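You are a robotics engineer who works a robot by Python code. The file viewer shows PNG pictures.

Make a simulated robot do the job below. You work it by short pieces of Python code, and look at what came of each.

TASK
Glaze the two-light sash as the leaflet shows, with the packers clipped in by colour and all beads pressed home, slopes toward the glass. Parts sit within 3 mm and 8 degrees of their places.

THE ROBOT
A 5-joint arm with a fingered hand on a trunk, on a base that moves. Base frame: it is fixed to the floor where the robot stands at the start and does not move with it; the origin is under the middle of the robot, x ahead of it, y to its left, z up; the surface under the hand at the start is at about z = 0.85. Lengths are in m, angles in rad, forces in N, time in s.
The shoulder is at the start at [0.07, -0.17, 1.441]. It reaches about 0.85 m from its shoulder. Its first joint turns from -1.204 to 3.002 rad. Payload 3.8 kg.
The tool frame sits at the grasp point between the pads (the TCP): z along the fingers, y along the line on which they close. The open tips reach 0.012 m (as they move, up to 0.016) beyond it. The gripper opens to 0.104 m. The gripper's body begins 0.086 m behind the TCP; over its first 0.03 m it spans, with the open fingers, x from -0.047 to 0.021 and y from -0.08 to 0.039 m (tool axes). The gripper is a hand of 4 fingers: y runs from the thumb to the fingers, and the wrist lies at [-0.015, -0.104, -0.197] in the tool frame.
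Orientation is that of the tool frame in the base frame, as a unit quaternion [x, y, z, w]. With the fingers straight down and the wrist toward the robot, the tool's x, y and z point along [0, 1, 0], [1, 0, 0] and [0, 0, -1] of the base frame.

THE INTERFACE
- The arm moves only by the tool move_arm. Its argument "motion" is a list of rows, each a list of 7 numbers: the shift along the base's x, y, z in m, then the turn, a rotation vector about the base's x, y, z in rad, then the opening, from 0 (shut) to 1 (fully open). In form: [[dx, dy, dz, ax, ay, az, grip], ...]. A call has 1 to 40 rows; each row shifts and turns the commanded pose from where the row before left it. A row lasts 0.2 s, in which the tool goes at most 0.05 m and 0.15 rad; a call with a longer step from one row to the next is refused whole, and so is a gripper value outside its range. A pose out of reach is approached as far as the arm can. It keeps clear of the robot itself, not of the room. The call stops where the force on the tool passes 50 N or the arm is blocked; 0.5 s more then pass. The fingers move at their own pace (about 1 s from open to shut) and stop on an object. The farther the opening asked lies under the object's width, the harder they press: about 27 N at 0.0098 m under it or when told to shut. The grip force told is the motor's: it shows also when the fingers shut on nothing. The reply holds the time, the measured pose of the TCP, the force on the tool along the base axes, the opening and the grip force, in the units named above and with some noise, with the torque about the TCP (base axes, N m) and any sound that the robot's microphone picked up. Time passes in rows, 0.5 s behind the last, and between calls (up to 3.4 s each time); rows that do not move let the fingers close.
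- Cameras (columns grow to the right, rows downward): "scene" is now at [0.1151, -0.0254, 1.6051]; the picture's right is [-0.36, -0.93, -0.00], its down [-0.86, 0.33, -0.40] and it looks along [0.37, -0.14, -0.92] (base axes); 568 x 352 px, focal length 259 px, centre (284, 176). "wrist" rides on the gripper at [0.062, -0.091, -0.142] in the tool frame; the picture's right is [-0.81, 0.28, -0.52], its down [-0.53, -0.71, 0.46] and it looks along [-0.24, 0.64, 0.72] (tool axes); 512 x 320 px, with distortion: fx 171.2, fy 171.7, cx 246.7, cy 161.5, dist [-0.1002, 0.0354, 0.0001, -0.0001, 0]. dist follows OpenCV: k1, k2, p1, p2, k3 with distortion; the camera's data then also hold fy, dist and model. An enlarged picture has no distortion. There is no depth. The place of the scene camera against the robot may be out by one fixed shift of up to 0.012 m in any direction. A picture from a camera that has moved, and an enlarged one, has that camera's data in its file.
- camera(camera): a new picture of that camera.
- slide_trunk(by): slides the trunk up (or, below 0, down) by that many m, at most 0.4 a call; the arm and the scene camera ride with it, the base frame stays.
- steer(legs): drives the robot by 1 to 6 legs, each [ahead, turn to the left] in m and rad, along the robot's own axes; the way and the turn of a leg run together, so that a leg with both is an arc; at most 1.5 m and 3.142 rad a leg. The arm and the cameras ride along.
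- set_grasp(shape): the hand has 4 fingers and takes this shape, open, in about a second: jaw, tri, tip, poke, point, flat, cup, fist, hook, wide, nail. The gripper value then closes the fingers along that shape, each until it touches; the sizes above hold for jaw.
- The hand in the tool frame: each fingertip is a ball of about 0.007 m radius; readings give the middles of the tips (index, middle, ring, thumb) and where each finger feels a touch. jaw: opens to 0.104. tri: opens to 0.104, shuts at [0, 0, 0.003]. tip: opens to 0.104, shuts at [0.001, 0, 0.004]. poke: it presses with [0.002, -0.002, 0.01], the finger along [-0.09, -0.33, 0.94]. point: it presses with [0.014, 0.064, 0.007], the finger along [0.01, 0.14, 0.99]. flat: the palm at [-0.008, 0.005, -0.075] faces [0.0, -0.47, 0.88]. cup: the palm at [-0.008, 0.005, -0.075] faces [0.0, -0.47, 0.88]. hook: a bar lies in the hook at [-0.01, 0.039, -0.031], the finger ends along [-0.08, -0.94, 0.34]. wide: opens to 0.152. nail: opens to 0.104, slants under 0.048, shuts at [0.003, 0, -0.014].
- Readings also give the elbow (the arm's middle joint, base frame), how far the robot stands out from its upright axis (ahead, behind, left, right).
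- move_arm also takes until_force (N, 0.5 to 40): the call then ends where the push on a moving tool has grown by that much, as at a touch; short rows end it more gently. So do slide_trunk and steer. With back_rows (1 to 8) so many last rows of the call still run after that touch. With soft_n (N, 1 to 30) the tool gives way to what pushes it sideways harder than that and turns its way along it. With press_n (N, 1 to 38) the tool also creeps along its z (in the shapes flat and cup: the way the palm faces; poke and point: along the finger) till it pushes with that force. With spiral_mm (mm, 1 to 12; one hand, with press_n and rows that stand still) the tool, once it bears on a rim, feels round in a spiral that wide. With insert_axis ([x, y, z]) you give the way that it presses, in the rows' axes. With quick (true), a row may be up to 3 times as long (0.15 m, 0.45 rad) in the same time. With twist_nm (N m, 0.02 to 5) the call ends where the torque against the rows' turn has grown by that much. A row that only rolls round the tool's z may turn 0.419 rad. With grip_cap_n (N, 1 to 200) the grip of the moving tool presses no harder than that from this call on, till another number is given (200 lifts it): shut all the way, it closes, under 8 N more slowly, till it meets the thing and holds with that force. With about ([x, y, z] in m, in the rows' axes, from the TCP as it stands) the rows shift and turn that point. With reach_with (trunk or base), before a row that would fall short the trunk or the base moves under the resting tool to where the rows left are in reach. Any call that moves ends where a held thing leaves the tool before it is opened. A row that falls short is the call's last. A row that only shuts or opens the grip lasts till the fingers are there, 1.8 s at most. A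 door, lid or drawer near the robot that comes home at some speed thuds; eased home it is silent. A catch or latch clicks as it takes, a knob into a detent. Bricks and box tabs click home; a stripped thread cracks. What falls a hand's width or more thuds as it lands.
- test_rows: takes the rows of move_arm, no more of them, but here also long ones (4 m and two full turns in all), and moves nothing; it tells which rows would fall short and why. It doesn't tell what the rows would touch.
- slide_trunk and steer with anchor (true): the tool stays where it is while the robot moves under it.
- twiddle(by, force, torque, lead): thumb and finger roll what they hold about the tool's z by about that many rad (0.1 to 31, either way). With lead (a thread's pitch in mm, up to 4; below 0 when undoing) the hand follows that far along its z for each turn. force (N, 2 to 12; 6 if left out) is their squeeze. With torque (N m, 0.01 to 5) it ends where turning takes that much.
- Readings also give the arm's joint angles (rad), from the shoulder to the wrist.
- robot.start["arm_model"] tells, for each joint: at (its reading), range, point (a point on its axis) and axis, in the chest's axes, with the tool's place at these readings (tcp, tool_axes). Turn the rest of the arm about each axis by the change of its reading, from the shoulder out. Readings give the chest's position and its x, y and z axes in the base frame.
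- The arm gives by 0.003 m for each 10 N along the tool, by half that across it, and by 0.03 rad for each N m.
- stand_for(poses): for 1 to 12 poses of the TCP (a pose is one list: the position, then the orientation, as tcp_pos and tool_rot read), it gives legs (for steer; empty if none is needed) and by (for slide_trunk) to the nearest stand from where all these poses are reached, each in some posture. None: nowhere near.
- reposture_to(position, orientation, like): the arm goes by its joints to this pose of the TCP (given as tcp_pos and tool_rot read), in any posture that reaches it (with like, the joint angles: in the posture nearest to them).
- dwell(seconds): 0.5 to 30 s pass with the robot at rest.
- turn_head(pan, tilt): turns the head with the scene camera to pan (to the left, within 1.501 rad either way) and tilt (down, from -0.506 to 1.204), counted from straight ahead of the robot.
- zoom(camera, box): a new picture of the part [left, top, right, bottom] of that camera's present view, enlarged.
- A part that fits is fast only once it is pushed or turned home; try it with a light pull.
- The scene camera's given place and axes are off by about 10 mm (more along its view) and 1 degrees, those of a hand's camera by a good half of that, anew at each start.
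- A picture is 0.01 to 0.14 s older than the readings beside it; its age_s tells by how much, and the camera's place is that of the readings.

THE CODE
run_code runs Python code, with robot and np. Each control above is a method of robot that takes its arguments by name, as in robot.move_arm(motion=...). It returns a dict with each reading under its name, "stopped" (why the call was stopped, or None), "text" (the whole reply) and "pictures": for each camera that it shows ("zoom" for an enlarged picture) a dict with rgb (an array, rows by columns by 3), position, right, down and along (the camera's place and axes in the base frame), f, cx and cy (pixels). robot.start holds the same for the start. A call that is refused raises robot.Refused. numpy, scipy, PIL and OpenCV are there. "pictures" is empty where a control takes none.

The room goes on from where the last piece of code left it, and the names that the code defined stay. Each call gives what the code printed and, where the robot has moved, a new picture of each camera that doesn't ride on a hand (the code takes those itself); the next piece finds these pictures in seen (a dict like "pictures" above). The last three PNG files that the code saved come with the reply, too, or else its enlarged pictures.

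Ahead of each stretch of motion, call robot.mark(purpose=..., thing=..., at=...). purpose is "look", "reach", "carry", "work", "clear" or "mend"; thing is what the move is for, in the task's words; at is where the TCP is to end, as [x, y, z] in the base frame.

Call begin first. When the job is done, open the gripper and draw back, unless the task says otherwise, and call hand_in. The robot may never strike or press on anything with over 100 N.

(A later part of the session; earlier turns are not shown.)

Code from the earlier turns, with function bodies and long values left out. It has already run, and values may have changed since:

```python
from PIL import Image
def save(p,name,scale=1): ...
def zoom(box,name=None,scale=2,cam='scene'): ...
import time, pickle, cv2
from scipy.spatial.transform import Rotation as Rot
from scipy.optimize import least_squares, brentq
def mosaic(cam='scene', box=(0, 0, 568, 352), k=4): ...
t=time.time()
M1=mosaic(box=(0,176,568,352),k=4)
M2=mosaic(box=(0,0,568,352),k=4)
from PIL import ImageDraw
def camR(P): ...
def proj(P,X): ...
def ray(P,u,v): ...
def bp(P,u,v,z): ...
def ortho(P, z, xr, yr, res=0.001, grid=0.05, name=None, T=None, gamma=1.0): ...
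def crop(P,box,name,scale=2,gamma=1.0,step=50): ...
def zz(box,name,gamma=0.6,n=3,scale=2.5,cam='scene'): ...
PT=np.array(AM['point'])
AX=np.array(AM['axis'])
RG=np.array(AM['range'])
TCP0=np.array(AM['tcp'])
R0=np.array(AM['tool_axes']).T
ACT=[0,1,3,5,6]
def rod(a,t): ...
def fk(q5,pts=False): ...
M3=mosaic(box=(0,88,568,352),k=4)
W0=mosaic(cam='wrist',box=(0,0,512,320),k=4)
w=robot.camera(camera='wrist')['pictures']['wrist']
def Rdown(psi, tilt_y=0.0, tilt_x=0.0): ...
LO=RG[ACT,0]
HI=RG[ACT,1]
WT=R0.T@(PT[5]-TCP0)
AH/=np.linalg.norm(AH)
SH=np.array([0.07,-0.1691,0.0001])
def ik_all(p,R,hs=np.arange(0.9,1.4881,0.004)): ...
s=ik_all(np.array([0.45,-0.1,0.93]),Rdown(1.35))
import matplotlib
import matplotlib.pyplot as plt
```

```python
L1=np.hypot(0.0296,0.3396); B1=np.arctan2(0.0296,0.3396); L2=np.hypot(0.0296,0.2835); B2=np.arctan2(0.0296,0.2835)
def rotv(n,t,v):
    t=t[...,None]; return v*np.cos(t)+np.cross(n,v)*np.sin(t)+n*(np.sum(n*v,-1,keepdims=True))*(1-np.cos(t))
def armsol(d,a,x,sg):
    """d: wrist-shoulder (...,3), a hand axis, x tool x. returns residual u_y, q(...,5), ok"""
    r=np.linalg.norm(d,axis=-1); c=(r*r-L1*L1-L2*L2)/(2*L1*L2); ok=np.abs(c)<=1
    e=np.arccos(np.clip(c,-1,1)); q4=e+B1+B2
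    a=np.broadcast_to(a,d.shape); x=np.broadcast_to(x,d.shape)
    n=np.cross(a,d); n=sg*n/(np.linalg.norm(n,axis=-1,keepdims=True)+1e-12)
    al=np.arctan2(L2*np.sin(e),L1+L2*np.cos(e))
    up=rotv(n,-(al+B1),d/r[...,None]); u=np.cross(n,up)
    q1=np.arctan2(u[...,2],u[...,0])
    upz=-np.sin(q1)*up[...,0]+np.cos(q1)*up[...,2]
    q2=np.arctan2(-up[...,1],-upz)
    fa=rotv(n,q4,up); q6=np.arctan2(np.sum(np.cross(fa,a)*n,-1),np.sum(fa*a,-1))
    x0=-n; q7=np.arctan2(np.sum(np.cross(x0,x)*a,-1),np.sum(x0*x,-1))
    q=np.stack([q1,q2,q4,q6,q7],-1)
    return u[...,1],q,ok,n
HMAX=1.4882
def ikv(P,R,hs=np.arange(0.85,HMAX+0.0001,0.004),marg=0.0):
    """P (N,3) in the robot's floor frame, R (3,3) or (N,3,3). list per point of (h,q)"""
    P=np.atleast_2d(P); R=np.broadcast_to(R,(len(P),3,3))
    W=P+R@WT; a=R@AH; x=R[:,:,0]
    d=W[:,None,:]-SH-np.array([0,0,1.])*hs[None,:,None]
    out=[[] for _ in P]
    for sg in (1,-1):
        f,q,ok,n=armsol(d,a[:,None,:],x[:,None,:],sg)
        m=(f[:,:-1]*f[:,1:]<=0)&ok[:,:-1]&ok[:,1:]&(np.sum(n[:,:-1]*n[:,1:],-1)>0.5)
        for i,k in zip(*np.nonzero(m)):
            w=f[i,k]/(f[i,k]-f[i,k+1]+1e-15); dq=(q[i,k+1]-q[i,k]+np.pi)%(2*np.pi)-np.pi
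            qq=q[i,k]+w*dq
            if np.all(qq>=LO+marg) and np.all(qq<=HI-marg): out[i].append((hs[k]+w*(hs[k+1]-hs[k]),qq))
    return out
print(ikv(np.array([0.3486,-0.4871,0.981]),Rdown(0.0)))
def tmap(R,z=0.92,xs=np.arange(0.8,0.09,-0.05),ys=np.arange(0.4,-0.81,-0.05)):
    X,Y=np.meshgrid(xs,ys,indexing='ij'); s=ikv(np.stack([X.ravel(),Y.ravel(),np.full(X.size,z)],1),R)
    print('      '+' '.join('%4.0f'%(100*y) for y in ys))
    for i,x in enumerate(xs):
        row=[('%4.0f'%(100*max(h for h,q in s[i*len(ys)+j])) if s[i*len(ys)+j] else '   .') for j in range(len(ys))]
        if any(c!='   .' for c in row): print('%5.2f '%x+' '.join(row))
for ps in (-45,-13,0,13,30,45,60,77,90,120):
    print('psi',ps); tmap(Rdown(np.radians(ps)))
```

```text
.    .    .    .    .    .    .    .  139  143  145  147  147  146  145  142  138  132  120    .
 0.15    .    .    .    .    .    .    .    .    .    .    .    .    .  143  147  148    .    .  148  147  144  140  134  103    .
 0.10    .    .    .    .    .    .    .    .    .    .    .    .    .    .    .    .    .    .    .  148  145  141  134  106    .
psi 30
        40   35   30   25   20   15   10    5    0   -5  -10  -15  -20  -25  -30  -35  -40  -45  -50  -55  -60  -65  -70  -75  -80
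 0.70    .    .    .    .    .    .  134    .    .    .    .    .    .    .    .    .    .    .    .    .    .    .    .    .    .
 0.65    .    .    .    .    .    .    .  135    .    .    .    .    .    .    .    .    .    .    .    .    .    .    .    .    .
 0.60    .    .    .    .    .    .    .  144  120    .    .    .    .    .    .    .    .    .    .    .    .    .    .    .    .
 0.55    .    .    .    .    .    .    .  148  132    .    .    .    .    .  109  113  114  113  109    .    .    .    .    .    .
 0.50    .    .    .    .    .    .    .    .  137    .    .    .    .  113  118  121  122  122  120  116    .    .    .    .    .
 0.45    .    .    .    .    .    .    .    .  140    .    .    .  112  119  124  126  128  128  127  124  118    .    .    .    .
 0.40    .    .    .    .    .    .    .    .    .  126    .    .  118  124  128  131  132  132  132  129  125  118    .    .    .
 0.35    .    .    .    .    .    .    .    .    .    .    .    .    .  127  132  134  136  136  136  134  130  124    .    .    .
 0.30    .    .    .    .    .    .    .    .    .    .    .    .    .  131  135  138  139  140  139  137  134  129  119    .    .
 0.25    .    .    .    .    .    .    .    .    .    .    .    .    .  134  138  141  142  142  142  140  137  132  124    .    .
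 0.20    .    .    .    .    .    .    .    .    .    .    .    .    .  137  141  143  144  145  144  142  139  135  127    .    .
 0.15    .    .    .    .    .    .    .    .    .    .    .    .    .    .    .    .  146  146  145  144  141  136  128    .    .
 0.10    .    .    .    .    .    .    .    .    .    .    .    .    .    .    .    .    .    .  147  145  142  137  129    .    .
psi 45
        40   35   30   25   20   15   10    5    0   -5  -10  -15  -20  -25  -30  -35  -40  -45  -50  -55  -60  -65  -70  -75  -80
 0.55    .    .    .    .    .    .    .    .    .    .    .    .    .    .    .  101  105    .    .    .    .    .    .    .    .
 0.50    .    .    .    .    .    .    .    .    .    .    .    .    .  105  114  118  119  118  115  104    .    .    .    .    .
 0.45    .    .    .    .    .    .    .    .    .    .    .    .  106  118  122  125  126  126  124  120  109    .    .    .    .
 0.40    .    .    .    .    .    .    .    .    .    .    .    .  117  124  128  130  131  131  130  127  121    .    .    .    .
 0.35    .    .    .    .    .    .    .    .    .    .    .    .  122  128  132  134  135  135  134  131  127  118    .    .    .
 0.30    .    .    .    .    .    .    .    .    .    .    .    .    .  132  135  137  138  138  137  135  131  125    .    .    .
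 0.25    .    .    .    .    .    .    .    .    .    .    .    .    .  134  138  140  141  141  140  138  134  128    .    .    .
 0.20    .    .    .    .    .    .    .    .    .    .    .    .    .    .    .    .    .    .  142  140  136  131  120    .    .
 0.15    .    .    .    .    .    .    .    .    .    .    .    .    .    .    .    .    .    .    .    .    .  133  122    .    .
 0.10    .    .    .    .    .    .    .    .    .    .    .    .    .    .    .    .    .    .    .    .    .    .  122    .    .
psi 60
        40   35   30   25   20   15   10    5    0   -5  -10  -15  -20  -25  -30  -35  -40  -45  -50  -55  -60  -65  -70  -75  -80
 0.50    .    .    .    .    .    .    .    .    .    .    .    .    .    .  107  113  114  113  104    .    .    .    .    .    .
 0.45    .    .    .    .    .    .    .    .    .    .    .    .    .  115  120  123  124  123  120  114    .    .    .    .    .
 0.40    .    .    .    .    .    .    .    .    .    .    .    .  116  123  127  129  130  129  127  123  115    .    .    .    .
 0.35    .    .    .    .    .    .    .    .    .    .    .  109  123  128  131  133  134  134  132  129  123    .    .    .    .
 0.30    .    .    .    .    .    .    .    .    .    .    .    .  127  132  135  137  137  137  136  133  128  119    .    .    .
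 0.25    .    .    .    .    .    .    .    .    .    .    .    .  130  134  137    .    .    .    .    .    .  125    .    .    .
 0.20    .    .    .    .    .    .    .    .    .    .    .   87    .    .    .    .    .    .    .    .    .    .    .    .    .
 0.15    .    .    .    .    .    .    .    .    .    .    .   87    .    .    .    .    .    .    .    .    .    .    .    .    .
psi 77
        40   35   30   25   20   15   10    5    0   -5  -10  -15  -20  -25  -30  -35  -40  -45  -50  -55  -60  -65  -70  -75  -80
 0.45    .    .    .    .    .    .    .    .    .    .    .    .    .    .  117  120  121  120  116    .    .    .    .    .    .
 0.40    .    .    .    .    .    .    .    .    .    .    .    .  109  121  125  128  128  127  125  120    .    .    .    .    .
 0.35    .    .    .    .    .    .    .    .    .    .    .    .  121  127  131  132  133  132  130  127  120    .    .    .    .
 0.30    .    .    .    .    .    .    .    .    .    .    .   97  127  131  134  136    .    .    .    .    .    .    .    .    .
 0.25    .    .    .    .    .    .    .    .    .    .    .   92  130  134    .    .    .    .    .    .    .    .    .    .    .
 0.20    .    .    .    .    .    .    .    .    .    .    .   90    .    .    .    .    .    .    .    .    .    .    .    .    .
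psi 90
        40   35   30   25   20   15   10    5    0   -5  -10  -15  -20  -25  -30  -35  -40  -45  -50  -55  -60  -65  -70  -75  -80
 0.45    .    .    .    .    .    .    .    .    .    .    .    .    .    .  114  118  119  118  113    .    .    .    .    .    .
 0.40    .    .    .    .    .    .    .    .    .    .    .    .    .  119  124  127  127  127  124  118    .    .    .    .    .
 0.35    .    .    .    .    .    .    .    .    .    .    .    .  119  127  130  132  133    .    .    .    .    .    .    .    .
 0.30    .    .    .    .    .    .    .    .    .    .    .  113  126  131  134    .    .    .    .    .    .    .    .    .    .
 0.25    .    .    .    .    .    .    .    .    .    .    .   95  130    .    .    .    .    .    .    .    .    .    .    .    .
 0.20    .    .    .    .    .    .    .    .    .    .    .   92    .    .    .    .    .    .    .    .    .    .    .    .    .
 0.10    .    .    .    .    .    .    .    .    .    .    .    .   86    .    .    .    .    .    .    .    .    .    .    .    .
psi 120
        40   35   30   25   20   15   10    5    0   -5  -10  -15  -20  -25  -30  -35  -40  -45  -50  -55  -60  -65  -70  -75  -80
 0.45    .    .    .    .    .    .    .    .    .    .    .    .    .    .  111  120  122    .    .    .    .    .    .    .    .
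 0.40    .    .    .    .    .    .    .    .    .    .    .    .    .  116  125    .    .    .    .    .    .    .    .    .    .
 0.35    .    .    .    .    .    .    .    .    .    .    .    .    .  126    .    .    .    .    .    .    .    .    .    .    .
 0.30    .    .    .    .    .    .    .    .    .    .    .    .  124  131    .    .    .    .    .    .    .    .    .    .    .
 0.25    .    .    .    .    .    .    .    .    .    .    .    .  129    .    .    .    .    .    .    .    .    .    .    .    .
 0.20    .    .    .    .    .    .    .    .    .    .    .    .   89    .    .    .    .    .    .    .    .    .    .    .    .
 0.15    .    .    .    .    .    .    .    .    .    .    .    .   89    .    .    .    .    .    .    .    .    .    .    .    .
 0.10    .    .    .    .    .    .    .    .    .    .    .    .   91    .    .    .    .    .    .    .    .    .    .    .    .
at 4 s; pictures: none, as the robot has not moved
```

```python
def tmap(R,z=0.92,xs=np.arange(0.8,0.14,-0.05),ys=np.arange(0.2,-0.76,-0.05)):
    X,Y=np.meshgrid(xs,ys,indexing='ij'); s=ikv(np.stack([X.ravel(),Y.ravel(),np.full(X.size,z)],1),R)
    print('     '+' '.join('%3.0f'%(100*y) for y in ys))
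    for i,x in enumerate(xs):
        row=[('%3.0f'%(100*max(h for h,q in s[i*len(ys)+j])) if s[i*len(ys)+j] else '  .') for j in range(len(ys))]
        if any(c!='  .' for c in row): print('%4.2f '%x+' '.join(row))
for ps in (-90,-60,-30,-13,0,13):
    print('psi',ps); tmap(Rdown(np.radians(ps)))
```

```text
psi -90
      20  15  10   5   0  -5 -10 -15 -20 -25 -30 -35 -40 -45 -50 -55 -60 -65 -70 -75
0.50   .   .   .   .   .   .   .   .   .   .   .   .   .   .   . 128 132 131   .   .
0.45   .   .   .   .   .   .   .   .   .   .   .   .   .   . 134 140 143 143 139 129
0.40   .   .   .   .   .   .   .   .   .   .   .   .   . 135 141 146   .   .  95  99
0.35   .   .   .   .   .   .   .   .   .   .   .   .   . 140 146   .   .   .   .  94
0.30   .   .   .   .   .   .   .   .   .   .   .   . 136 143 148   .   .   .   .  90
0.25   .   .   .   .   .   .   .   .   .   .   .   . 138 145   .   .   .   .   .   .
0.20   .   .   .   .   .   .   .   .   .   .   .   . 139 145   .   .   .   .   .   .
0.15   .   .   .   .   .   .   .   .   .   .   .   . 138 144   .   .   .   .   .   .
psi -60
      20  15  10   5   0  -5 -10 -15 -20 -25 -30 -35 -40 -45 -50 -55 -60 -65 -70 -75
0.60   .   .   .   .   .   .   .   .   .   .   .   .   .   . 125 133 133 124   .   .
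0.55   .   .   .   .   .   .   .   .   .   .   .   .   . 129 138 143  96  99 104   .
0.50   .   .   .   .   .   .   .   .   .   .   .   . 126 137 145   .   .  92  96 104
0.45   .   .   .   .   .   .   .   .   .   .   .   . 134 142 148   .   .  88  90  95
0.40   .   .   .   .   .   .   .   .   .   .   . 127 137 145   .   .   .   .  87  91
0.35   .   .   .   .   .   .   .   .   .   .   . 131 139 146   .   .   .   .   .  88
0.30   .   .   .   .   .   .   .   .   .   .   . 132 139 145   .   .   .   .   .  86
0.25   .   .   .   .   .   .   .   .   .   .   .   . 137   . 147   .   .   .   .   .
0.20   .   .   .   .   .   .   .   .   .   .   .   .   .   .   .   . 145 143 141   .
0.15   .   .   .   .   .   .   .   .   .   .   .   .   .   .   .   .   .   . 144 140
psi -30
      20  15  10   5   0  -5 -10 -15 -20 -25 -30 -35 -40 -45 -50 -55 -60 -65 -70 -75
0.70   .   .   .   .   .   .   .   .   .   .   .   . 137  99 100   .   .   .   .   .
0.65   .   .   .   .   .   .   .   .   .   .   . 134  93  91  91  93   .   .   .   .
0.60   .   .   .   .   .   .   .   .   .   .   . 142   .   .  85  87  90   .   .   .
0.55   .   .   .   .   .   .   .   .   .   . 129 146   .   .   .   .   .  90   .   .
0.50   .   .   .   .   .   .   .   .   .   . 134   .   .   .   .   .   .   .  92   .
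0.45   .   .   .   .   .   .   .   .   .   . 137   .   .   .   . 133 132 129 125 117
0.40   .   .   .   .   .   .   .   .   .   . 138   .   . 135 135 135 134 132 129 123
0.35   .   .   .   .   .   .   .   .   .   . 137 146 134 136 137 137 137 135 132 127
0.30   .   .   .   .   .   .   .   .   .   . 134 141 136 140 141 141 140 138 135 131
0.25   .   .   .   .   .   .   .   .   .   .   .   .   .   . 148 146 144 142 139 134
0.20   .   .   .   .   .   .   .   .   .   .   .   .   .   .   .   .   . 146 142 136
0.15   .   .   .   .   .   .   .   .   .   .   .   .   .   .   .   .   .   . 144 138
psi -13
      20  15  10   5   0  -5 -10 -15 -20 -25 -30 -35 -40 -45 -50 -55 -60 -65 -70 -75
0.75   .   .   .   .   .   .   .   .   .   .  96  94   .   .   .   .   .   .   .   .
0.70   .   .   .   .   .   .   .   .   . 136  88  85  86   .   .   .   .   .   .   .
0.65   .   .   .   .   .   .   .   .   . 145   .   .   . 120 116 109   .   .   .   .
0.60   .   .   .   .   .   .   .   .   .   .   .   . 126 124 122 118 112   .   .   .
0.55   .   .   .   .   .   .   .   .   .   .   .   . 128 127 125 123 120 112   .   .
0.50   .   .   .   .   .   .   .   .   .   .   . 130 129 129 128 127 125 120 110   .
0.45   .   .   .   .   .   .   .   .   .   . 130 130 130 131 131 131 129 126 120   .
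0.40   .   .   .   .   .   .   .   . 125   . 129 130 132 134 134 134 133 130 125 115
0.35   .   .   .   .   .   .   .   .   . 148 128 131 135 137 138 138 136 134 130 122
0.30   .   .   .   .   .   .   .   .   . 141   . 136 140 141 142 141 140 137 133 127
0.25   .   .   .   .   .   .   .   .   .   .   . 148 147 147 147 145 144 141 136 130
0.20   .   .   .   .   .   .   .   .   .   .   .   .   .   .   .   . 147 143 139 132
0.15   .   .   .   .   .   .   .   .   .   .   .   .   .   .   .   .   . 146 141 134
psi 0
      20  15  10   5   0  -5 -10 -15 -20 -25 -30 -35 -40 -45 -50 -55 -60 -65 -70 -75
0.65   .   .   .   .   .   .   .   .   .   .   .   . 113 110 103   .   .   .   .   .
0.60   .   .   .   .   .   .   .   .   .   .   . 119 119 117 115 110   .   .   .   .
0.55   .   .   .   .   .   .   .   .   .   .   . 123 123 122 121 119 114   .   .   .
0.50   .   .   .   .   .   .   .   .   .   . 124 125 126 127 126 124 121 115   .   .
0.45   .   .   .   .   .   .   .   .   . 124 126 128 129 130 130 129 127 122 112   .
0.40   .   .   .   .   .   .   .   .   . 124 127 130 132 134 134 133 131 128 121   .
0.35   .   .   .   .   .   .   .   .   .   . 129 133 136 137 138 137 135 132 126 114
0.30   .   .   .   .   .   .   .   .   .   . 132 137 140 141 142 141 139 136 131 121
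0.25   .   .   .   .   .   .   .   .   .   . 139 143 145 145 145 144 142 139 134 125
0.20   .   .   .   .   .   . 142 140 142 145 147 148   .   . 148 147 145 141 136 128
0.15   .   .   .   .   .   .   .   .   .   .   .   .   .   .   .   . 147 143 138 129
psi 13
      20  15  10   5   0  -5 -10 -15 -20 -25 -30 -35 -40 -45 -50 -55 -60 -65 -70 -75
0.75   .   .   .   .  97 121   .   .   .   .   .   .   .   .   .   .   .   .   .   .
0.70   .   .  88  86  88 141   .   .   .   .   .   .   .   .   .   .   .   .   .   .
0.60   .   .   .   .   .   .   .   .   .   .   . 111 112 111 106   .   .   .   .   .
0.55   .   .   .   .   .   .   .   .   .   . 116 118 119 119 117 113   .   .   .   .
0.50   .   .   .   .   .   . 125   .   . 118 121 123 124 125 124 121 117   .   .   .
0.45   .   .   .   .   .   . 129   .   . 121 124 127 129 129 129 127 124 117   .   .
0.40   .   .   .   .   .   . 131   .   . 123 127 131 133 134 133 132 129 124 114   .
0.35   .   .   .   .   .   . 131   .   . 126 131 134 136 137 137 136 134 129 122   .
0.30   .   .   .   .   . 146   .   .   .   . 134 138 140 141 141 139 137 133 127   .
0.25   .   .   .   .   .   .   .   .   . 133 138 142 143 144 144 142 140 136 130 115
0.20   .   .   .   .   .   .   .   .   . 139 143 145 147 147 146 145 142 138 132 120
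0.15   .   .   .   .   .   .   .   .   . 143 147 148   .   . 148 147 144 140 134 103
at 4 s; pictures: none, as the robot has not moved
```

```python
def wmosaic(box=(0,0,512,320),k=4,F=None):
    W,H=512,320; tw,th=W/k,H/k; x0,y0,x1,y1=box
    nx=int(np.ceil((x1-x0)/(tw*0.85)-1e-6)); ny=int(np.ceil((y1-y0)/(th*0.85)-1e-6))
    xs=np.linspace(x0,max(x0,x1-tw),nx) if nx>1 else [min(x0,W-tw)]; ys=np.linspace(y0,max(y0,y1-th),ny) if ny>1 else [min(y0,H-th)]
    T=[zoom([x,y,x+tw,y+th],cam='wrist') for y in ys for x in xs]
    F=F or 171.2*k*0.9
    ex=np.array([[(0-t['cx'])/t['f'],(0-t['cy'])/t['f'],(W-t['cx'])/t['f'],(H-t['cy'])/t['f']] for t in T])
    a0,b0=ex[:,0].min(),ex[:,1].min(); a1,b1=ex[:,2].max(),ex[:,3].max()
    w,h=int((a1-a0)*F),int((b1-b0)*F); P={a:b for a,b in T[0].items() if a!='rgb'}; P.update(f=F,cx=-a0*F,cy=-b0*F)
    acc=np.zeros((h,w,3),np.float32); wt=np.zeros((h,w),np.float32)
    win=np.minimum.outer(np.minimum(np.arange(H)+1,H-np.arange(H)),np.minimum(np.arange(W)+1,W-np.arange(W))).astype(np.float32)
    for t in T:
        s=F/t['f']; A=np.array([[s,0,P['cx']-s*t['cx']+0.5*s-0.5],[0,s,P['cy']-s*t['cy']+0.5*s-0.5]])
        im=cv2.warpAffine(t['rgb'].astype(np.float32),A,(w,h),flags=cv2.INTER_CUBIC,borderMode=cv2.BORDER_REPLICATE); ww=cv2.warpAffine(win,A,(w,h))**2
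        acc+=im*ww[...,None]; wt+=ww
    P['rgb']=np.clip(acc/(wt[...,None]+1e-9),0,255).astype(np.uint8); return P
W0=wmosaic(); print(W0['rgb'].shape,W0['f'],W0['cx'],W0['cy'])
crop(W0,(0,0,1100,720),'a.png',1.6,gamma=0.8,step=50)
crop(W0,(0,500,1400,1300),'b.png',1.2,gamma=0.8,step=50)
```

```text
(1236, 1949, 3) 616.3199999999999 941.9987880762337 623.8237314906219
at 4 s; pictures: a.png, b.png
```

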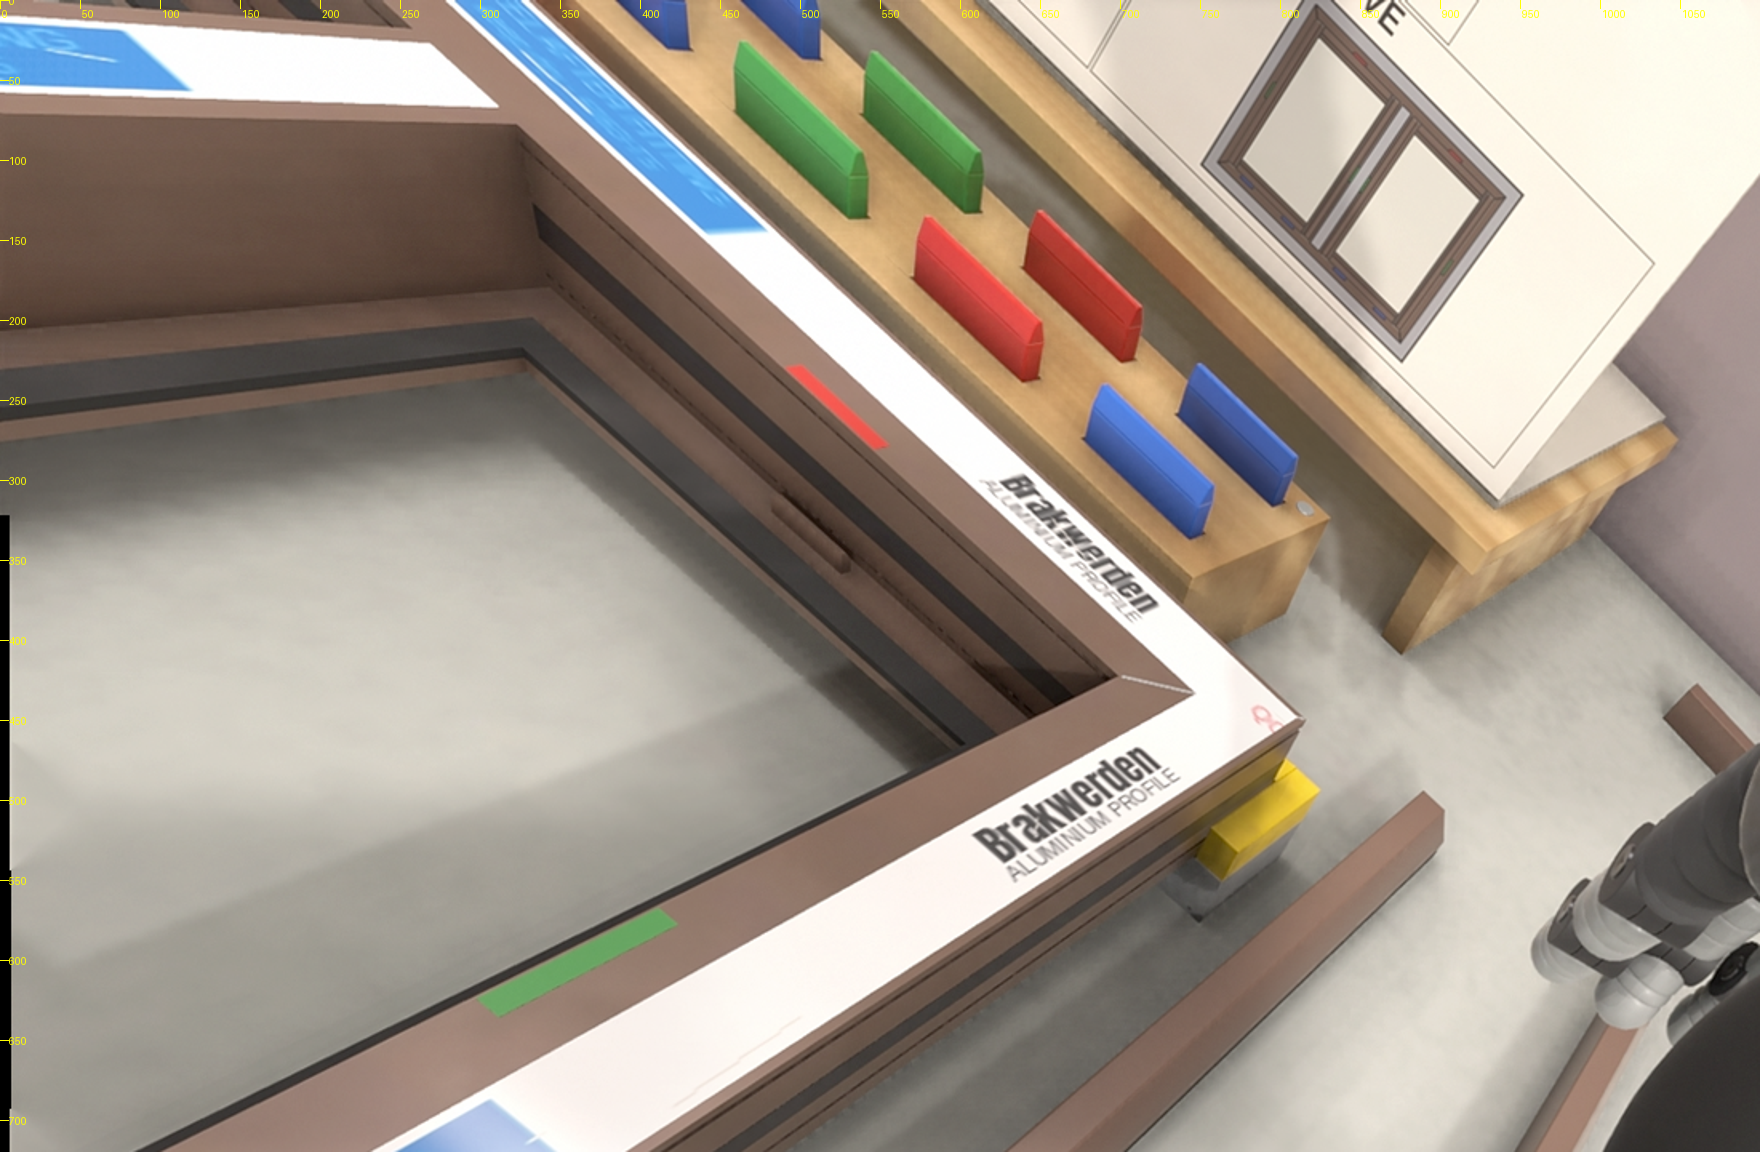

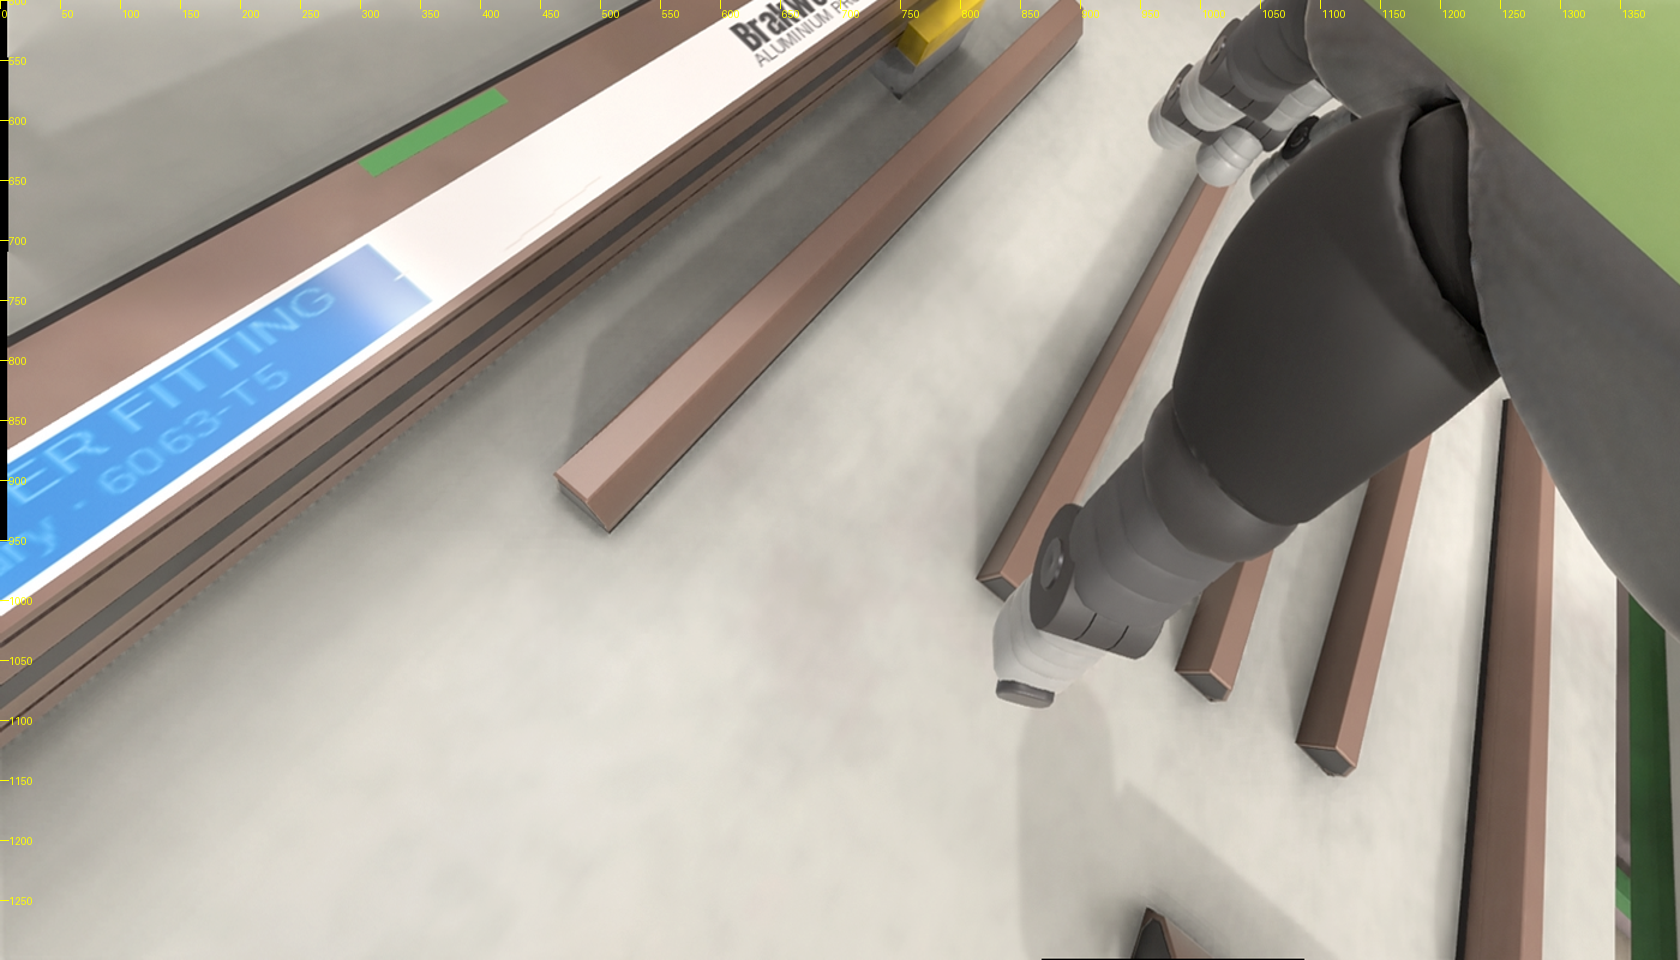

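```python
def crop(P,box,name,scale=2,gamma=1.0,step=50):
    H,W=P['rgb'].shape[:2]
    x0,y0,x1,y1=[int(b) for b in box]; x0=max(x0,0); y0=max(y0,0); x1=min(x1,W); y1=min(y1,H)
    im=np.asarray(P['rgb'])[y0:y1,x0:x1].astype(np.uint8)
    if gamma!=1: im=(255*(im/255.)**gamma).astype(np.uint8)
    I=Image.fromarray(im).resize((int((x1-x0)*scale),int((y1-y0)*scale)),Image.BICUBIC)
    D=ImageDraw.Draw(I,'RGBA')
    if step:
        for u in range(-(-x0//step)*step,x1,step): D.line([(u-x0)*scale,0,(u-x0)*scale,8],fill=(255,255,0,255)); D.text(((u-x0)*scale+2,8),str(u),fill=(255,255,0,255))
        for v in range(-(-y0//step)*step,y1,step): D.line([0,(v-y0)*scale,8,(v-y0)*scale],fill=(255,255,0,255)); D.text((9,(v-y0)*scale-5),str(v),fill=(255,255,0,255))
    if name: I.save(name)
    return I
def tri(obs):
    A=np.zeros((3,3)); b=np.zeros(3)
    for P,uv in obs:
        d=ray(P,*uv); M=np.eye(3)-np.outer(d,d); A+=M; b+=M@np.asarray(P['position'])
    X=np.linalg.solve(A,b)
    return X,[np.round(proj(P,X)-np.array(uv),1) for P,uv in obs]
m2=lambda u,v:(900+u/2,480+v/2); w0=lambda u,v:(u/1.6,v/1.6)
C0={'mull_far_R':((934,368),(517,125)),'inner_farR':((1434,467),(1119,677)),'outer_farR':((1529,405),(1305,719)),
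'red_fl':((1146,399),(800,366)),'red_nr':((1218,423),(876,448)),'gr_fl':((1427,754),(659,907)),'gr_nr':((1439,831),(498,1017)),
'gask_in':((963,470),(524,348)),'gask_out':((945,448),(533,318)),'rack_nr':((1343,320),(1191,578)),'rack_fr':((1351,166),(1329,517)),'screw':((1334,179),(1304,507)),
'blue_l':((1217,234),(1104,386)),'blue_r':((1329,254),(1213,487)),'floor':((927,418),(549,288))}
for k,(a,b) in C0.items(): print(k,*tri([(M2,m2(*a)),(W0,w0(*b))]))
```

```text
mull_far_R [ 0.5048 -0.1734  0.9205] [array([-2.3,  6.1]), array([12.1, -5.5])]
inner_farR [ 0.4681 -0.3584  0.9138] [array([-2.4,  4.2]), array([ 7.2, -4. ])]
outer_farR [ 0.4979 -0.4027  0.9111] [array([-1.5,  1.8]), array([ 3.2, -1.4])]
red_fl [ 0.4929 -0.2525  0.9191] [array([-2.5,  5.5]), array([10. , -5.2])]
red_nr [ 0.4838 -0.2787  0.9182] [array([-2.2,  4.8]), array([ 8.5, -4.5])]
gr_fl [ 0.3516 -0.3319  0.9167] [array([-0.3,  9. ]), array([ 16.9, -15.4])]
gr_nr [ 0.3225 -0.3302  0.9186] [array([ 1.1, 10.8]), array([ 22. , -22.4])]
gask_in [ 0.4797 -0.19    0.8824] [array([-2. ,  6.8]), array([12.6, -6.7])]
gask_out [ 0.4893 -0.1838  0.8831] [array([-2. ,  6.4]), array([11.7, -6.1])]
rack_nr [ 0.5436 -0.3456  0.8946] [array([-2.4,  3.5]), array([ 5.5, -2.6])]
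rack_fr [ 0.6184 -0.3632  0.896 ] [array([-1.6,  1.7]), array([ 2.8, -1. ])]
screw [ 0.6114 -0.3545  0.8972] [array([-1.3,  1.5]), array([ 2.4, -0.9])]
blue_l [ 0.5704 -0.2927  0.9161] [array([-2.4,  3.5]), array([ 5.8, -2.6])]
blue_r [ 0.5627 -0.3364  0.9147] [array([-2.1,  2.8]), array([ 4.6, -2. ])]
floor [ 0.5018 -0.1776  0.8838] [array([-2.3,  6.9]), array([12.4, -6.3])]
at 4 s; pictures: none, as the robot has not moved
```

```python
def qR(q): return Rot.from_quat(q).as_matrix()
ST0=dict(p=np.array(robot.start['tcp_pos']),R=qR(robot.start['tool_rot']),tips=np.array(robot.start['fingertips']))
tipsW=ST0['p']+ST0['tips']@ST0['R'].T
def marks(I,P,X,box,scale,rad=None,col=(255,0,0,255)):
    D=ImageDraw.Draw(I,'RGBA')
    for x in np.atleast_2d(X):
        u,v=(proj(P,x)-np.array([max(box[0],0),max(box[1],0)]))*scale
        r=3 if rad is None else rad*P['f']/((x-P['position'])@np.array(P['along']))*scale
        D.ellipse([u-r,v-r,u+r,v+r],outline=col)
    return I
ims=[]
for P in (M1,M2,M3):
    c=proj(P,tipsW).mean(0); box=(int(c[0]-130),int(c[1]-150),int(c[0]+130),int(c[1]+190)); print(box)
    ims.append(marks(crop(P,box,None,2.4,0.8,20),P,tipsW,box,2.4,0.007))
def hcat(ims,name):
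    I=Image.new('RGB',(sum(i.width for i in ims),max(i.height for i in ims))); x=0
    for i in ims: I.paste(i,(x,0)); x+=i.width
    I.save(name)
hcat(ims,'a.png')
box=(780,480,1180,1130); marks(crop(W0,box,None,2,0.9,20),W0,tipsW,box,2,0.007).save('b.png')
Zr=zz([118,78,158,103],'c.png',gamma=0.6,n=3,scale=2.5,cam='wrist')
```

```text
(1554, 203, 1814, 543)
(1764, 651, 2024, 991)
(1072, 336, 1332, 676)
at 4 s; pictures: a.png, b.png, c.png
```

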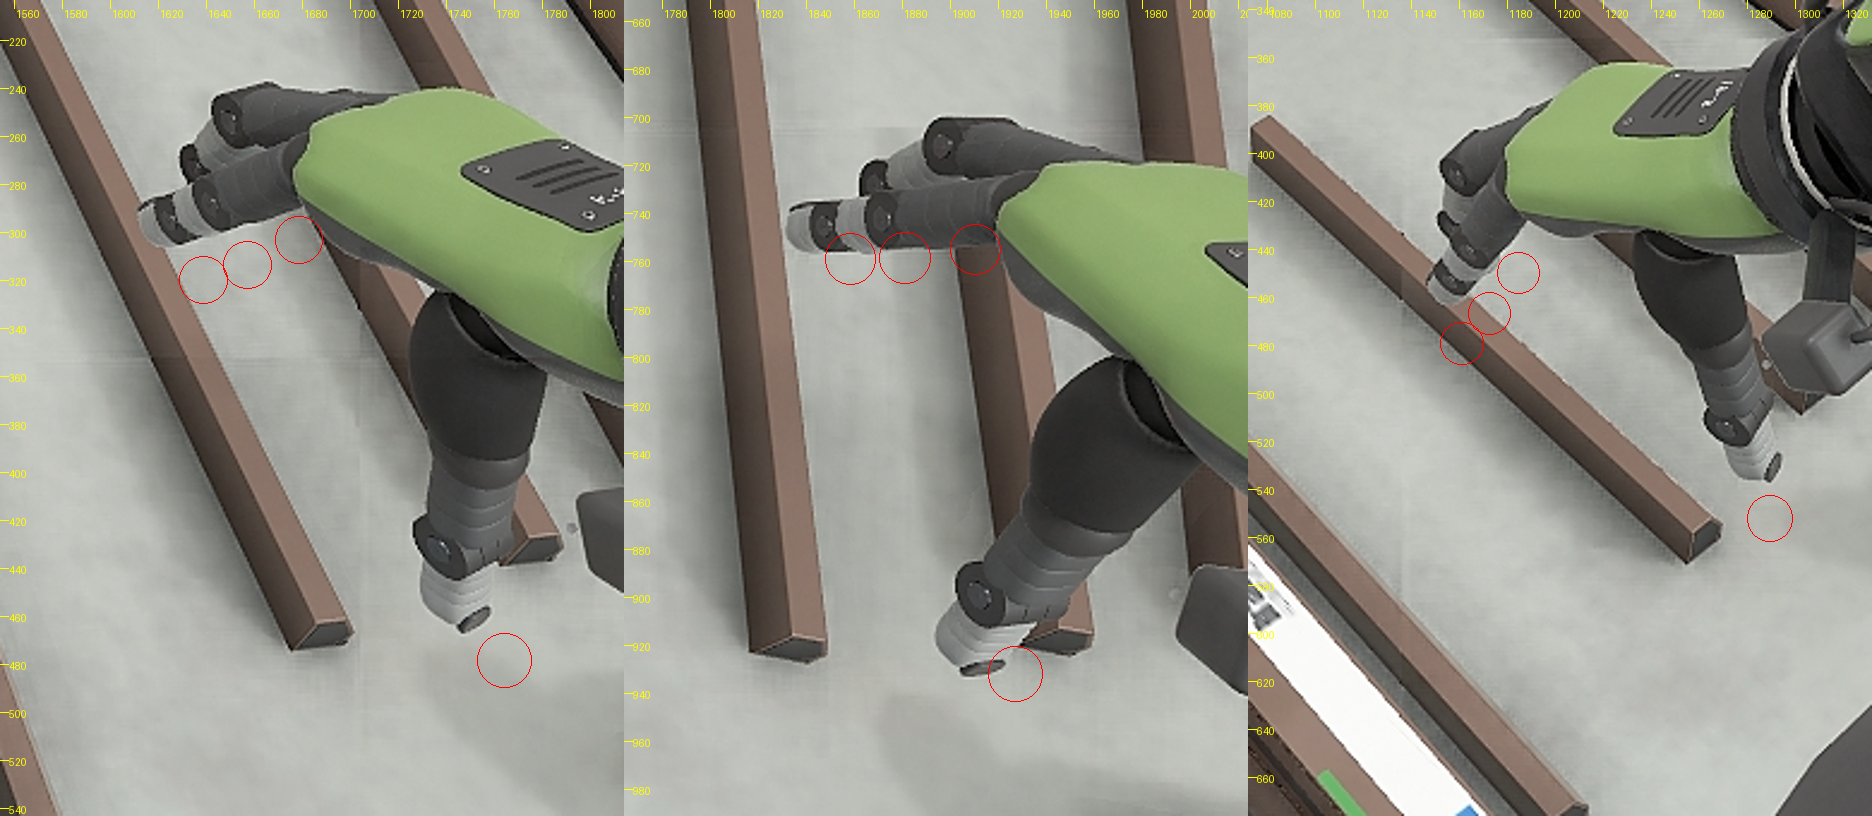

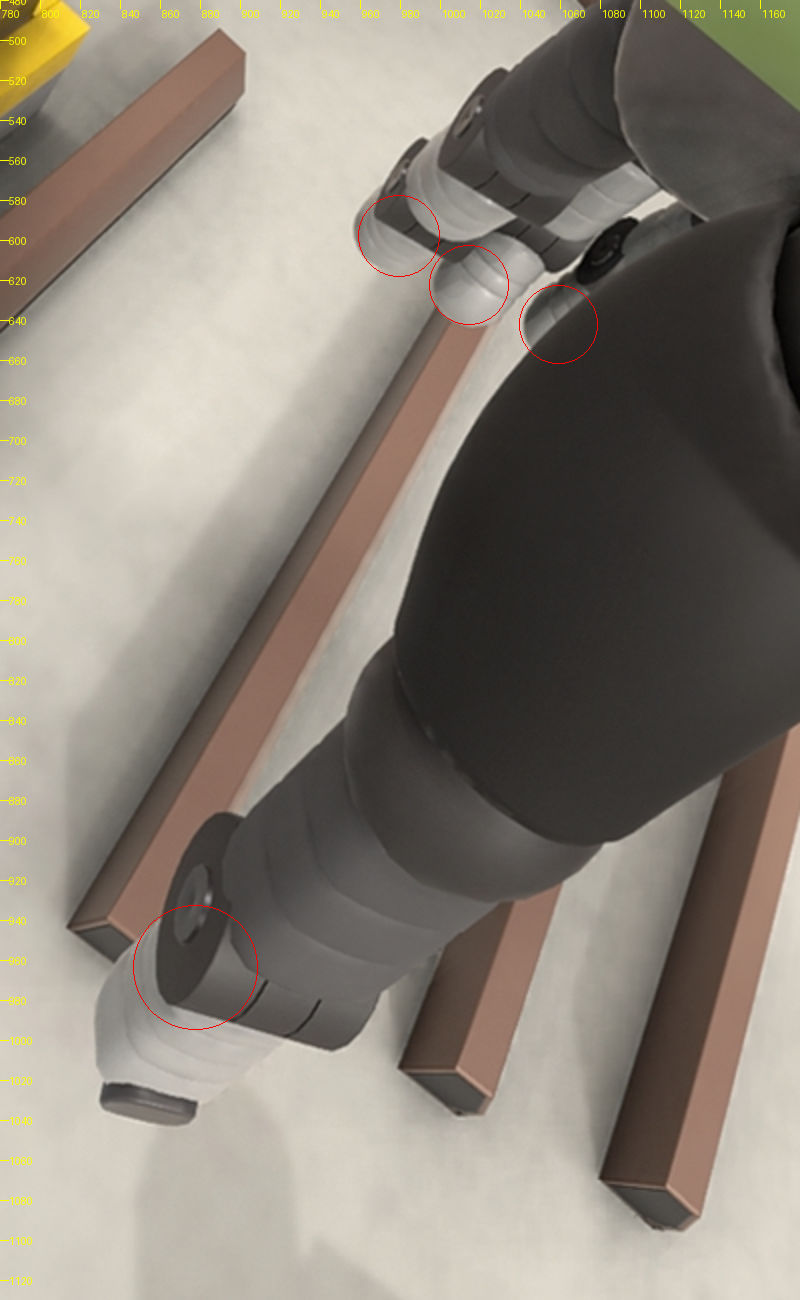

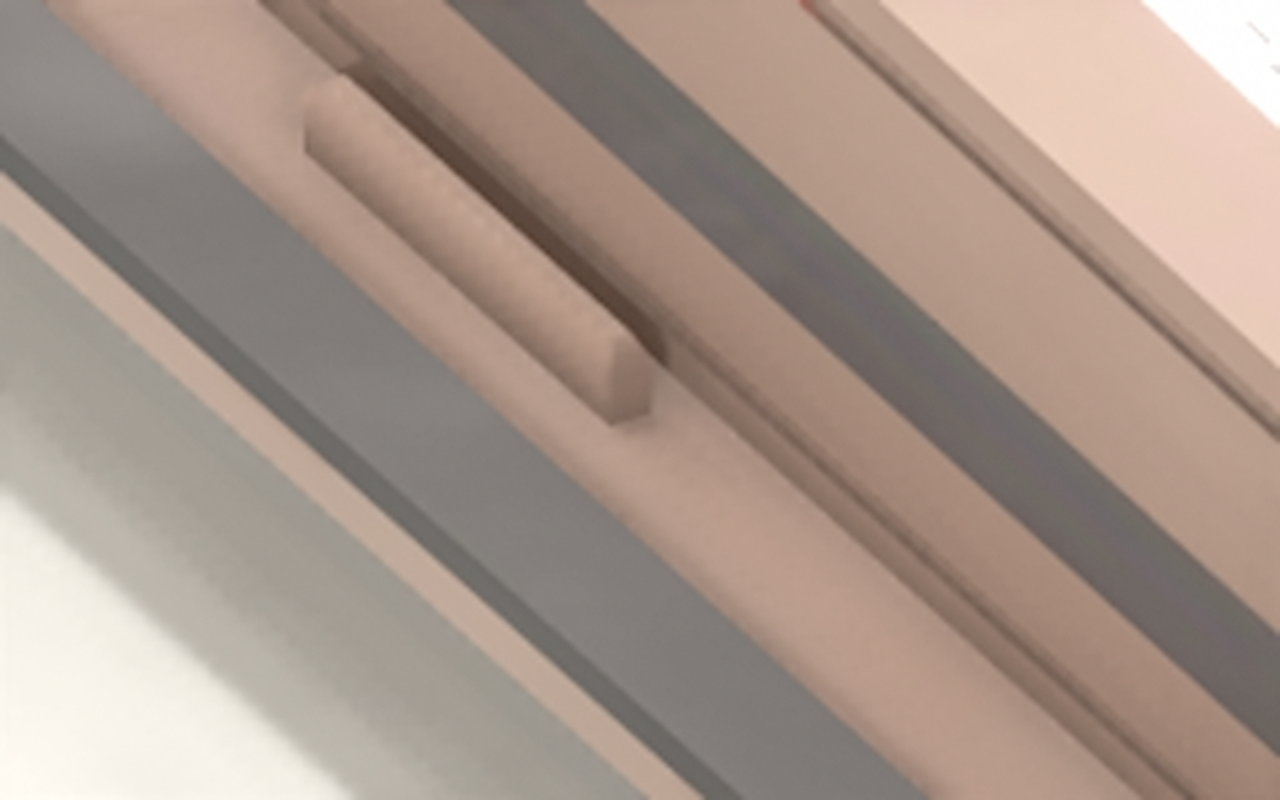

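```python
VIEWS={}
def addview(name,P,kind,head=0.0,stand='s0'):
    VIEWS[name]=dict(P=P,kind=kind,head=head,stand=stand)
addview('M1',M1,'s'); addview('M2',M2,'s'); addview('M3',M3,'s'); addview('W0',W0,'w')
CAL=np.zeros(15)  # scene: dpos(cam axes) 3, drot 3, fixed shift 3 ; wrist: dpos 3, drot 3
def corr(P,kind,head=0.0,cal=None):
    cal=CAL if cal is None else cal
    R=camR(P); Q=dict(P)
    if kind=='s':
        pos=P['position']+R@cal[0:3]+rod(np.array([0,0,1.]),head)@cal[6:9]; R2=R@Rot.from_rotvec(cal[3:6]).as_matrix()
    else:
        pos=P['position']+R@cal[9:12]; R2=R@Rot.from_rotvec(cal[12:15]).as_matrix()
    Q.update(position=pos,right=R2[:,0],down=R2[:,1],along=R2[:,2]); return Q
def V(name,cal=None):
    v=VIEWS[name]; return corr(v['P'],v['kind'],v['head'],cal)
OBS={}
for k,(a,b) in C0.items(): OBS[k]={'M2':m2(*a),'W0':w0(*b)}
e=lambda u,v:(u/0.8,v/0.8)
OBS['outer_farR'].update(M1=e(1164,221),M3=e(822,407))
OBS['outer_farL']=dict(M1=e(679,251),M2=m2(323,169),M3=e(330,712))
OBS['tab_fl']=dict(M1=e(396,53),M2=e(615,203))
OBS['tab_fr']=dict(M1=e(1401,2),M2=e(1709,387),M3=e(937,137))
OBS['lf_bl']=dict(M1=e(725,116),M2=e(914,333),M3=e(323,541))
OBS['lf_tl']=dict(M2=e(954,5),M3=e(106,248)); OBS['lf_tr']=dict(M2=e(1446,72),M3=e(606,68))
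OBS['screwL']=dict(M1=e(759,221),M2=m2(514,148),M3=e(416,625))
OBS['b1_near']=dict(M2=m2(1586,959),W0=(609/1.2,500+533*736/960))
OBS['b2_near']=dict(M1=(1554+291/2.4,203+650/2.4),M2=(1764+(749-624)/2.4,651+652/2.4),M3=(1072+(1688-1248)/2.4,336+562/2.4),W0=(780+67/2,480+928/2))
OBS['nail']=dict(M1=(1554+474/2.4,203+620/2.4),M2=(1764+(982-624)/2.4,651+668/2.4),M3=(1072+(1773-1248)/2.4,336+467/2.4),W0=(780+148/2,480+1108/2))
OBS['pin']=dict(M1=(1554+437/2.4,203+547/2.4),M2=(1764+(980-624)/2.4,651+594/2.4),M3=(1072+(1725-1248)/2.4,336+429/2.4),W0=(780+192/2,480+903/2))
KNOWN=[('W0',(780+398/2,480+232/2),tipsW[0],3),('W0',(780+473/2,480+286/2),tipsW[1],3),('W0',(780+150/2,480+1040/2),tipsW[3],15),
       ('M2',(1764+(812-624)/2.4,651+228/2.4),tipsW[0],3),('M1',(1554+162/2.4,203+224/2.4),tipsW[0],3)]
def BA(sig=1.0,verbose=True):
    global CAL,PTS
    names=[k for k in OBS if len(OBS[k])>1]
    X0=np.array([tri([(V(v),uv) for v,uv in OBS[k].items()])[0] for k in names])
    pri=np.array([.007,.007,.012,.012,.012,.012,.006,.006,.006,.004,.004,.007,.007,.007,.007])
    def res(x):
        cal=x[:15]; X=x[15:].reshape(-1,3); C={v:V(v,cal) for v in VIEWS}; r=[cal/pri]
        for i,k in enumerate(names):
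            for v,uv in OBS[k].items(): r.append((proj(C[v],X[i])-uv)/sig)
        for v,uv,Xk,s in KNOWN: r.append((proj(C[v],Xk)-uv)/s)
        return np.concatenate(r)
    s=least_squares(res,np.r_[CAL,X0.ravel()],loss='soft_l1',x_scale=0.01)
    CAL=s.x[:15]; PTS=dict(zip(names,s.x[15:].reshape(-1,3)))
    print('cal',CAL,'rms',np.sqrt(np.mean(s.fun[15:]**2)))
    if verbose:
        for k in names: print(k,PTS[k],' '.join('%s %.1f'%(v,np.linalg.norm(proj(V(v),PTS[k])-uv)) for v,uv in OBS[k].items()))
    for v,uv,Xk,s_ in KNOWN: print(v,proj(V(v),Xk)-uv)
BA()
```

```text
cal [ 0.008   0.0045 -0.0186 -0.0096 -0.0049 -0.0119 -0.0007  0.0038 -0.0036  0.0015  0.0009  0.0084  0.0039 -0.0037 -0.0067] rms 0.6312332292712963
mull_far_R [ 0.4991 -0.1786  0.916 ] M2 0.1 W0 0.0
inner_farR [ 0.4579 -0.363   0.9183] M2 0.2 W0 0.1
outer_farR [ 0.4845 -0.4047  0.9187] M2 0.6 W0 2.0 M1 1.2 M3 2.0
red_fl [ 0.4856 -0.2584  0.9174] M2 0.5 W0 0.2
red_nr [ 0.4762 -0.2847  0.9179] M2 0.6 W0 0.3
gr_fl [ 0.3458 -0.339   0.9187] M2 1.2 W0 0.3
gr_nr [ 0.3174 -0.3375  0.9192] M2 0.7 W0 0.2
gask_in [ 0.4736 -0.1955  0.8788] M2 0.1 W0 0.1
gask_out [ 0.4833 -0.1891  0.8794] M2 0.6 W0 0.3
rack_nr [ 0.5331 -0.3494  0.8975] M2 0.8 W0 0.5
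rack_fr [ 0.6077 -0.3655  0.8981] M2 0.2 W0 0.1
screw [ 0.601  -0.3573  0.8991] M2 0.5 W0 0.3
blue_l [ 0.5617 -0.2971  0.9155] M2 0.8 W0 0.5
blue_r [ 0.5528 -0.3402  0.9161] M2 0.6 W0 0.4
floor [ 0.4956 -0.1827  0.8797] M2 0.6 W0 0.3
outer_farL [0.5815 0.062  0.9254] M1 0.5 M2 0.4 M3 0.4
tab_fl [0.9797 0.3794 0.8862] M1 0.6 M2 0.7
tab_fr [ 0.763  -0.9688  0.8146] M1 2.3 M2 2.5 M3 0.7
lf_bl [ 0.7431 -0.0013  0.9138] M1 0.7 M2 3.7 M3 1.2
lf_tl [ 0.8723 -0.0333  1.1897] M2 1.0 M3 0.8
lf_tr [ 0.7985 -0.4471  1.1809] M2 0.0 M3 0.0
screwL [ 0.602  -0.0158  0.9121] M1 0.8 M2 0.6 M3 0.6
b1_near [ 0.2876 -0.4112  0.8578] M2 0.1 W0 0.1
b2_near [ 0.3184 -0.5146  0.8504] M1 0.4 M2 0.7 M3 1.0 W0 0.3
nail [ 0.28   -0.4855  0.9832] M1 0.2 M2 0.9 M3 0.4 W0 0.2
pin [ 0.2923 -0.4729  1.0069] M1 1.3 M2 0.3 M3 0.6 W0 0.3
W0 [0.0036 0.7095]
W0 [-1.0598 -0.2057]
W0 [ 11.5534 -16.0293]
M2 [0.3035 0.2685]
M1 [ 0.6054 -0.0045]
at 4 s; pictures: none, as the robot has not moved
```

```python
C2=V('M2')
pts={k:bp(C2,*m2(*uv),0.918) for k,uv in dict(ofl=(323,169),ofr=(1529,405),onl=(72,963),ifl=(385,260),ifr=(1434,467),inl=(201,887),inr=(1416,1166)).items()}
for k,v in pts.items(): print(k,v)
d=pts['ifl']-pts['ifr']+pts['inl']-pts['inr']; yaw=np.arctan2(d[1],d[0])-np.pi/2
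cen=(pts['ifl']+pts['ifr']+pts['inl']+pts['inr'])/4; print(np.degrees(yaw),cen)
def mkT(x,y,a):
    T=np.eye(4); T[:3,:3]=rod(np.array([0,0,1.]),a); T[:2,3]=x,y; return T
TS=mkT(cen[0],cen[1],yaw)
def toS(X): return (np.asarray(X)-TS[:3,3])@TS[:3,:3]
def toB(X): return np.asarray(X)@TS[:3,:3].T+TS[:3,3]
for k,v in pts.items(): print(k,toS(v))
ortho(C2,0.918,(-0.19,0.30),(-0.28,0.28),res=0.0004,grid=0.02,name='a.png',T=TS,gamma=0.8)
ortho(C2,0.883,(-0.15,0.15),(-0.22,0.22),res=0.0003,grid=0.02,name='b.png',T=TS,gamma=0.6)
print('robot in sash frame',toS([0,0,0]))
```

```text
ofl [0.5865 0.0623 0.918 ]
ofr [ 0.4853 -0.4048  0.918 ]
onl [0.2649 0.1321 0.918 ]
ifl [0.5437 0.0357 0.918 ]
ifr [ 0.4582 -0.3633  0.918 ]
inl [0.2914 0.0905 0.918 ]
inr [ 0.2061 -0.3091  0.918 ]
-12.070430664598536 [ 0.3748 -0.1366  0.918 ]
ofl [0.1654 0.2388 0.918 ]
ofr [ 0.1641 -0.2392  0.918 ]
onl [-0.1637  0.2398  0.918 ]
ifl [0.1291 0.2038 0.918 ]
ifr [ 0.129  -0.2043  0.918 ]
inl [-0.1291  0.2046  0.918 ]
inr [-0.129  -0.2041  0.918 ]
robot in sash frame [-0.3951  0.0552  0.    ]
at 4 s; pictures: a.png, b.png
```

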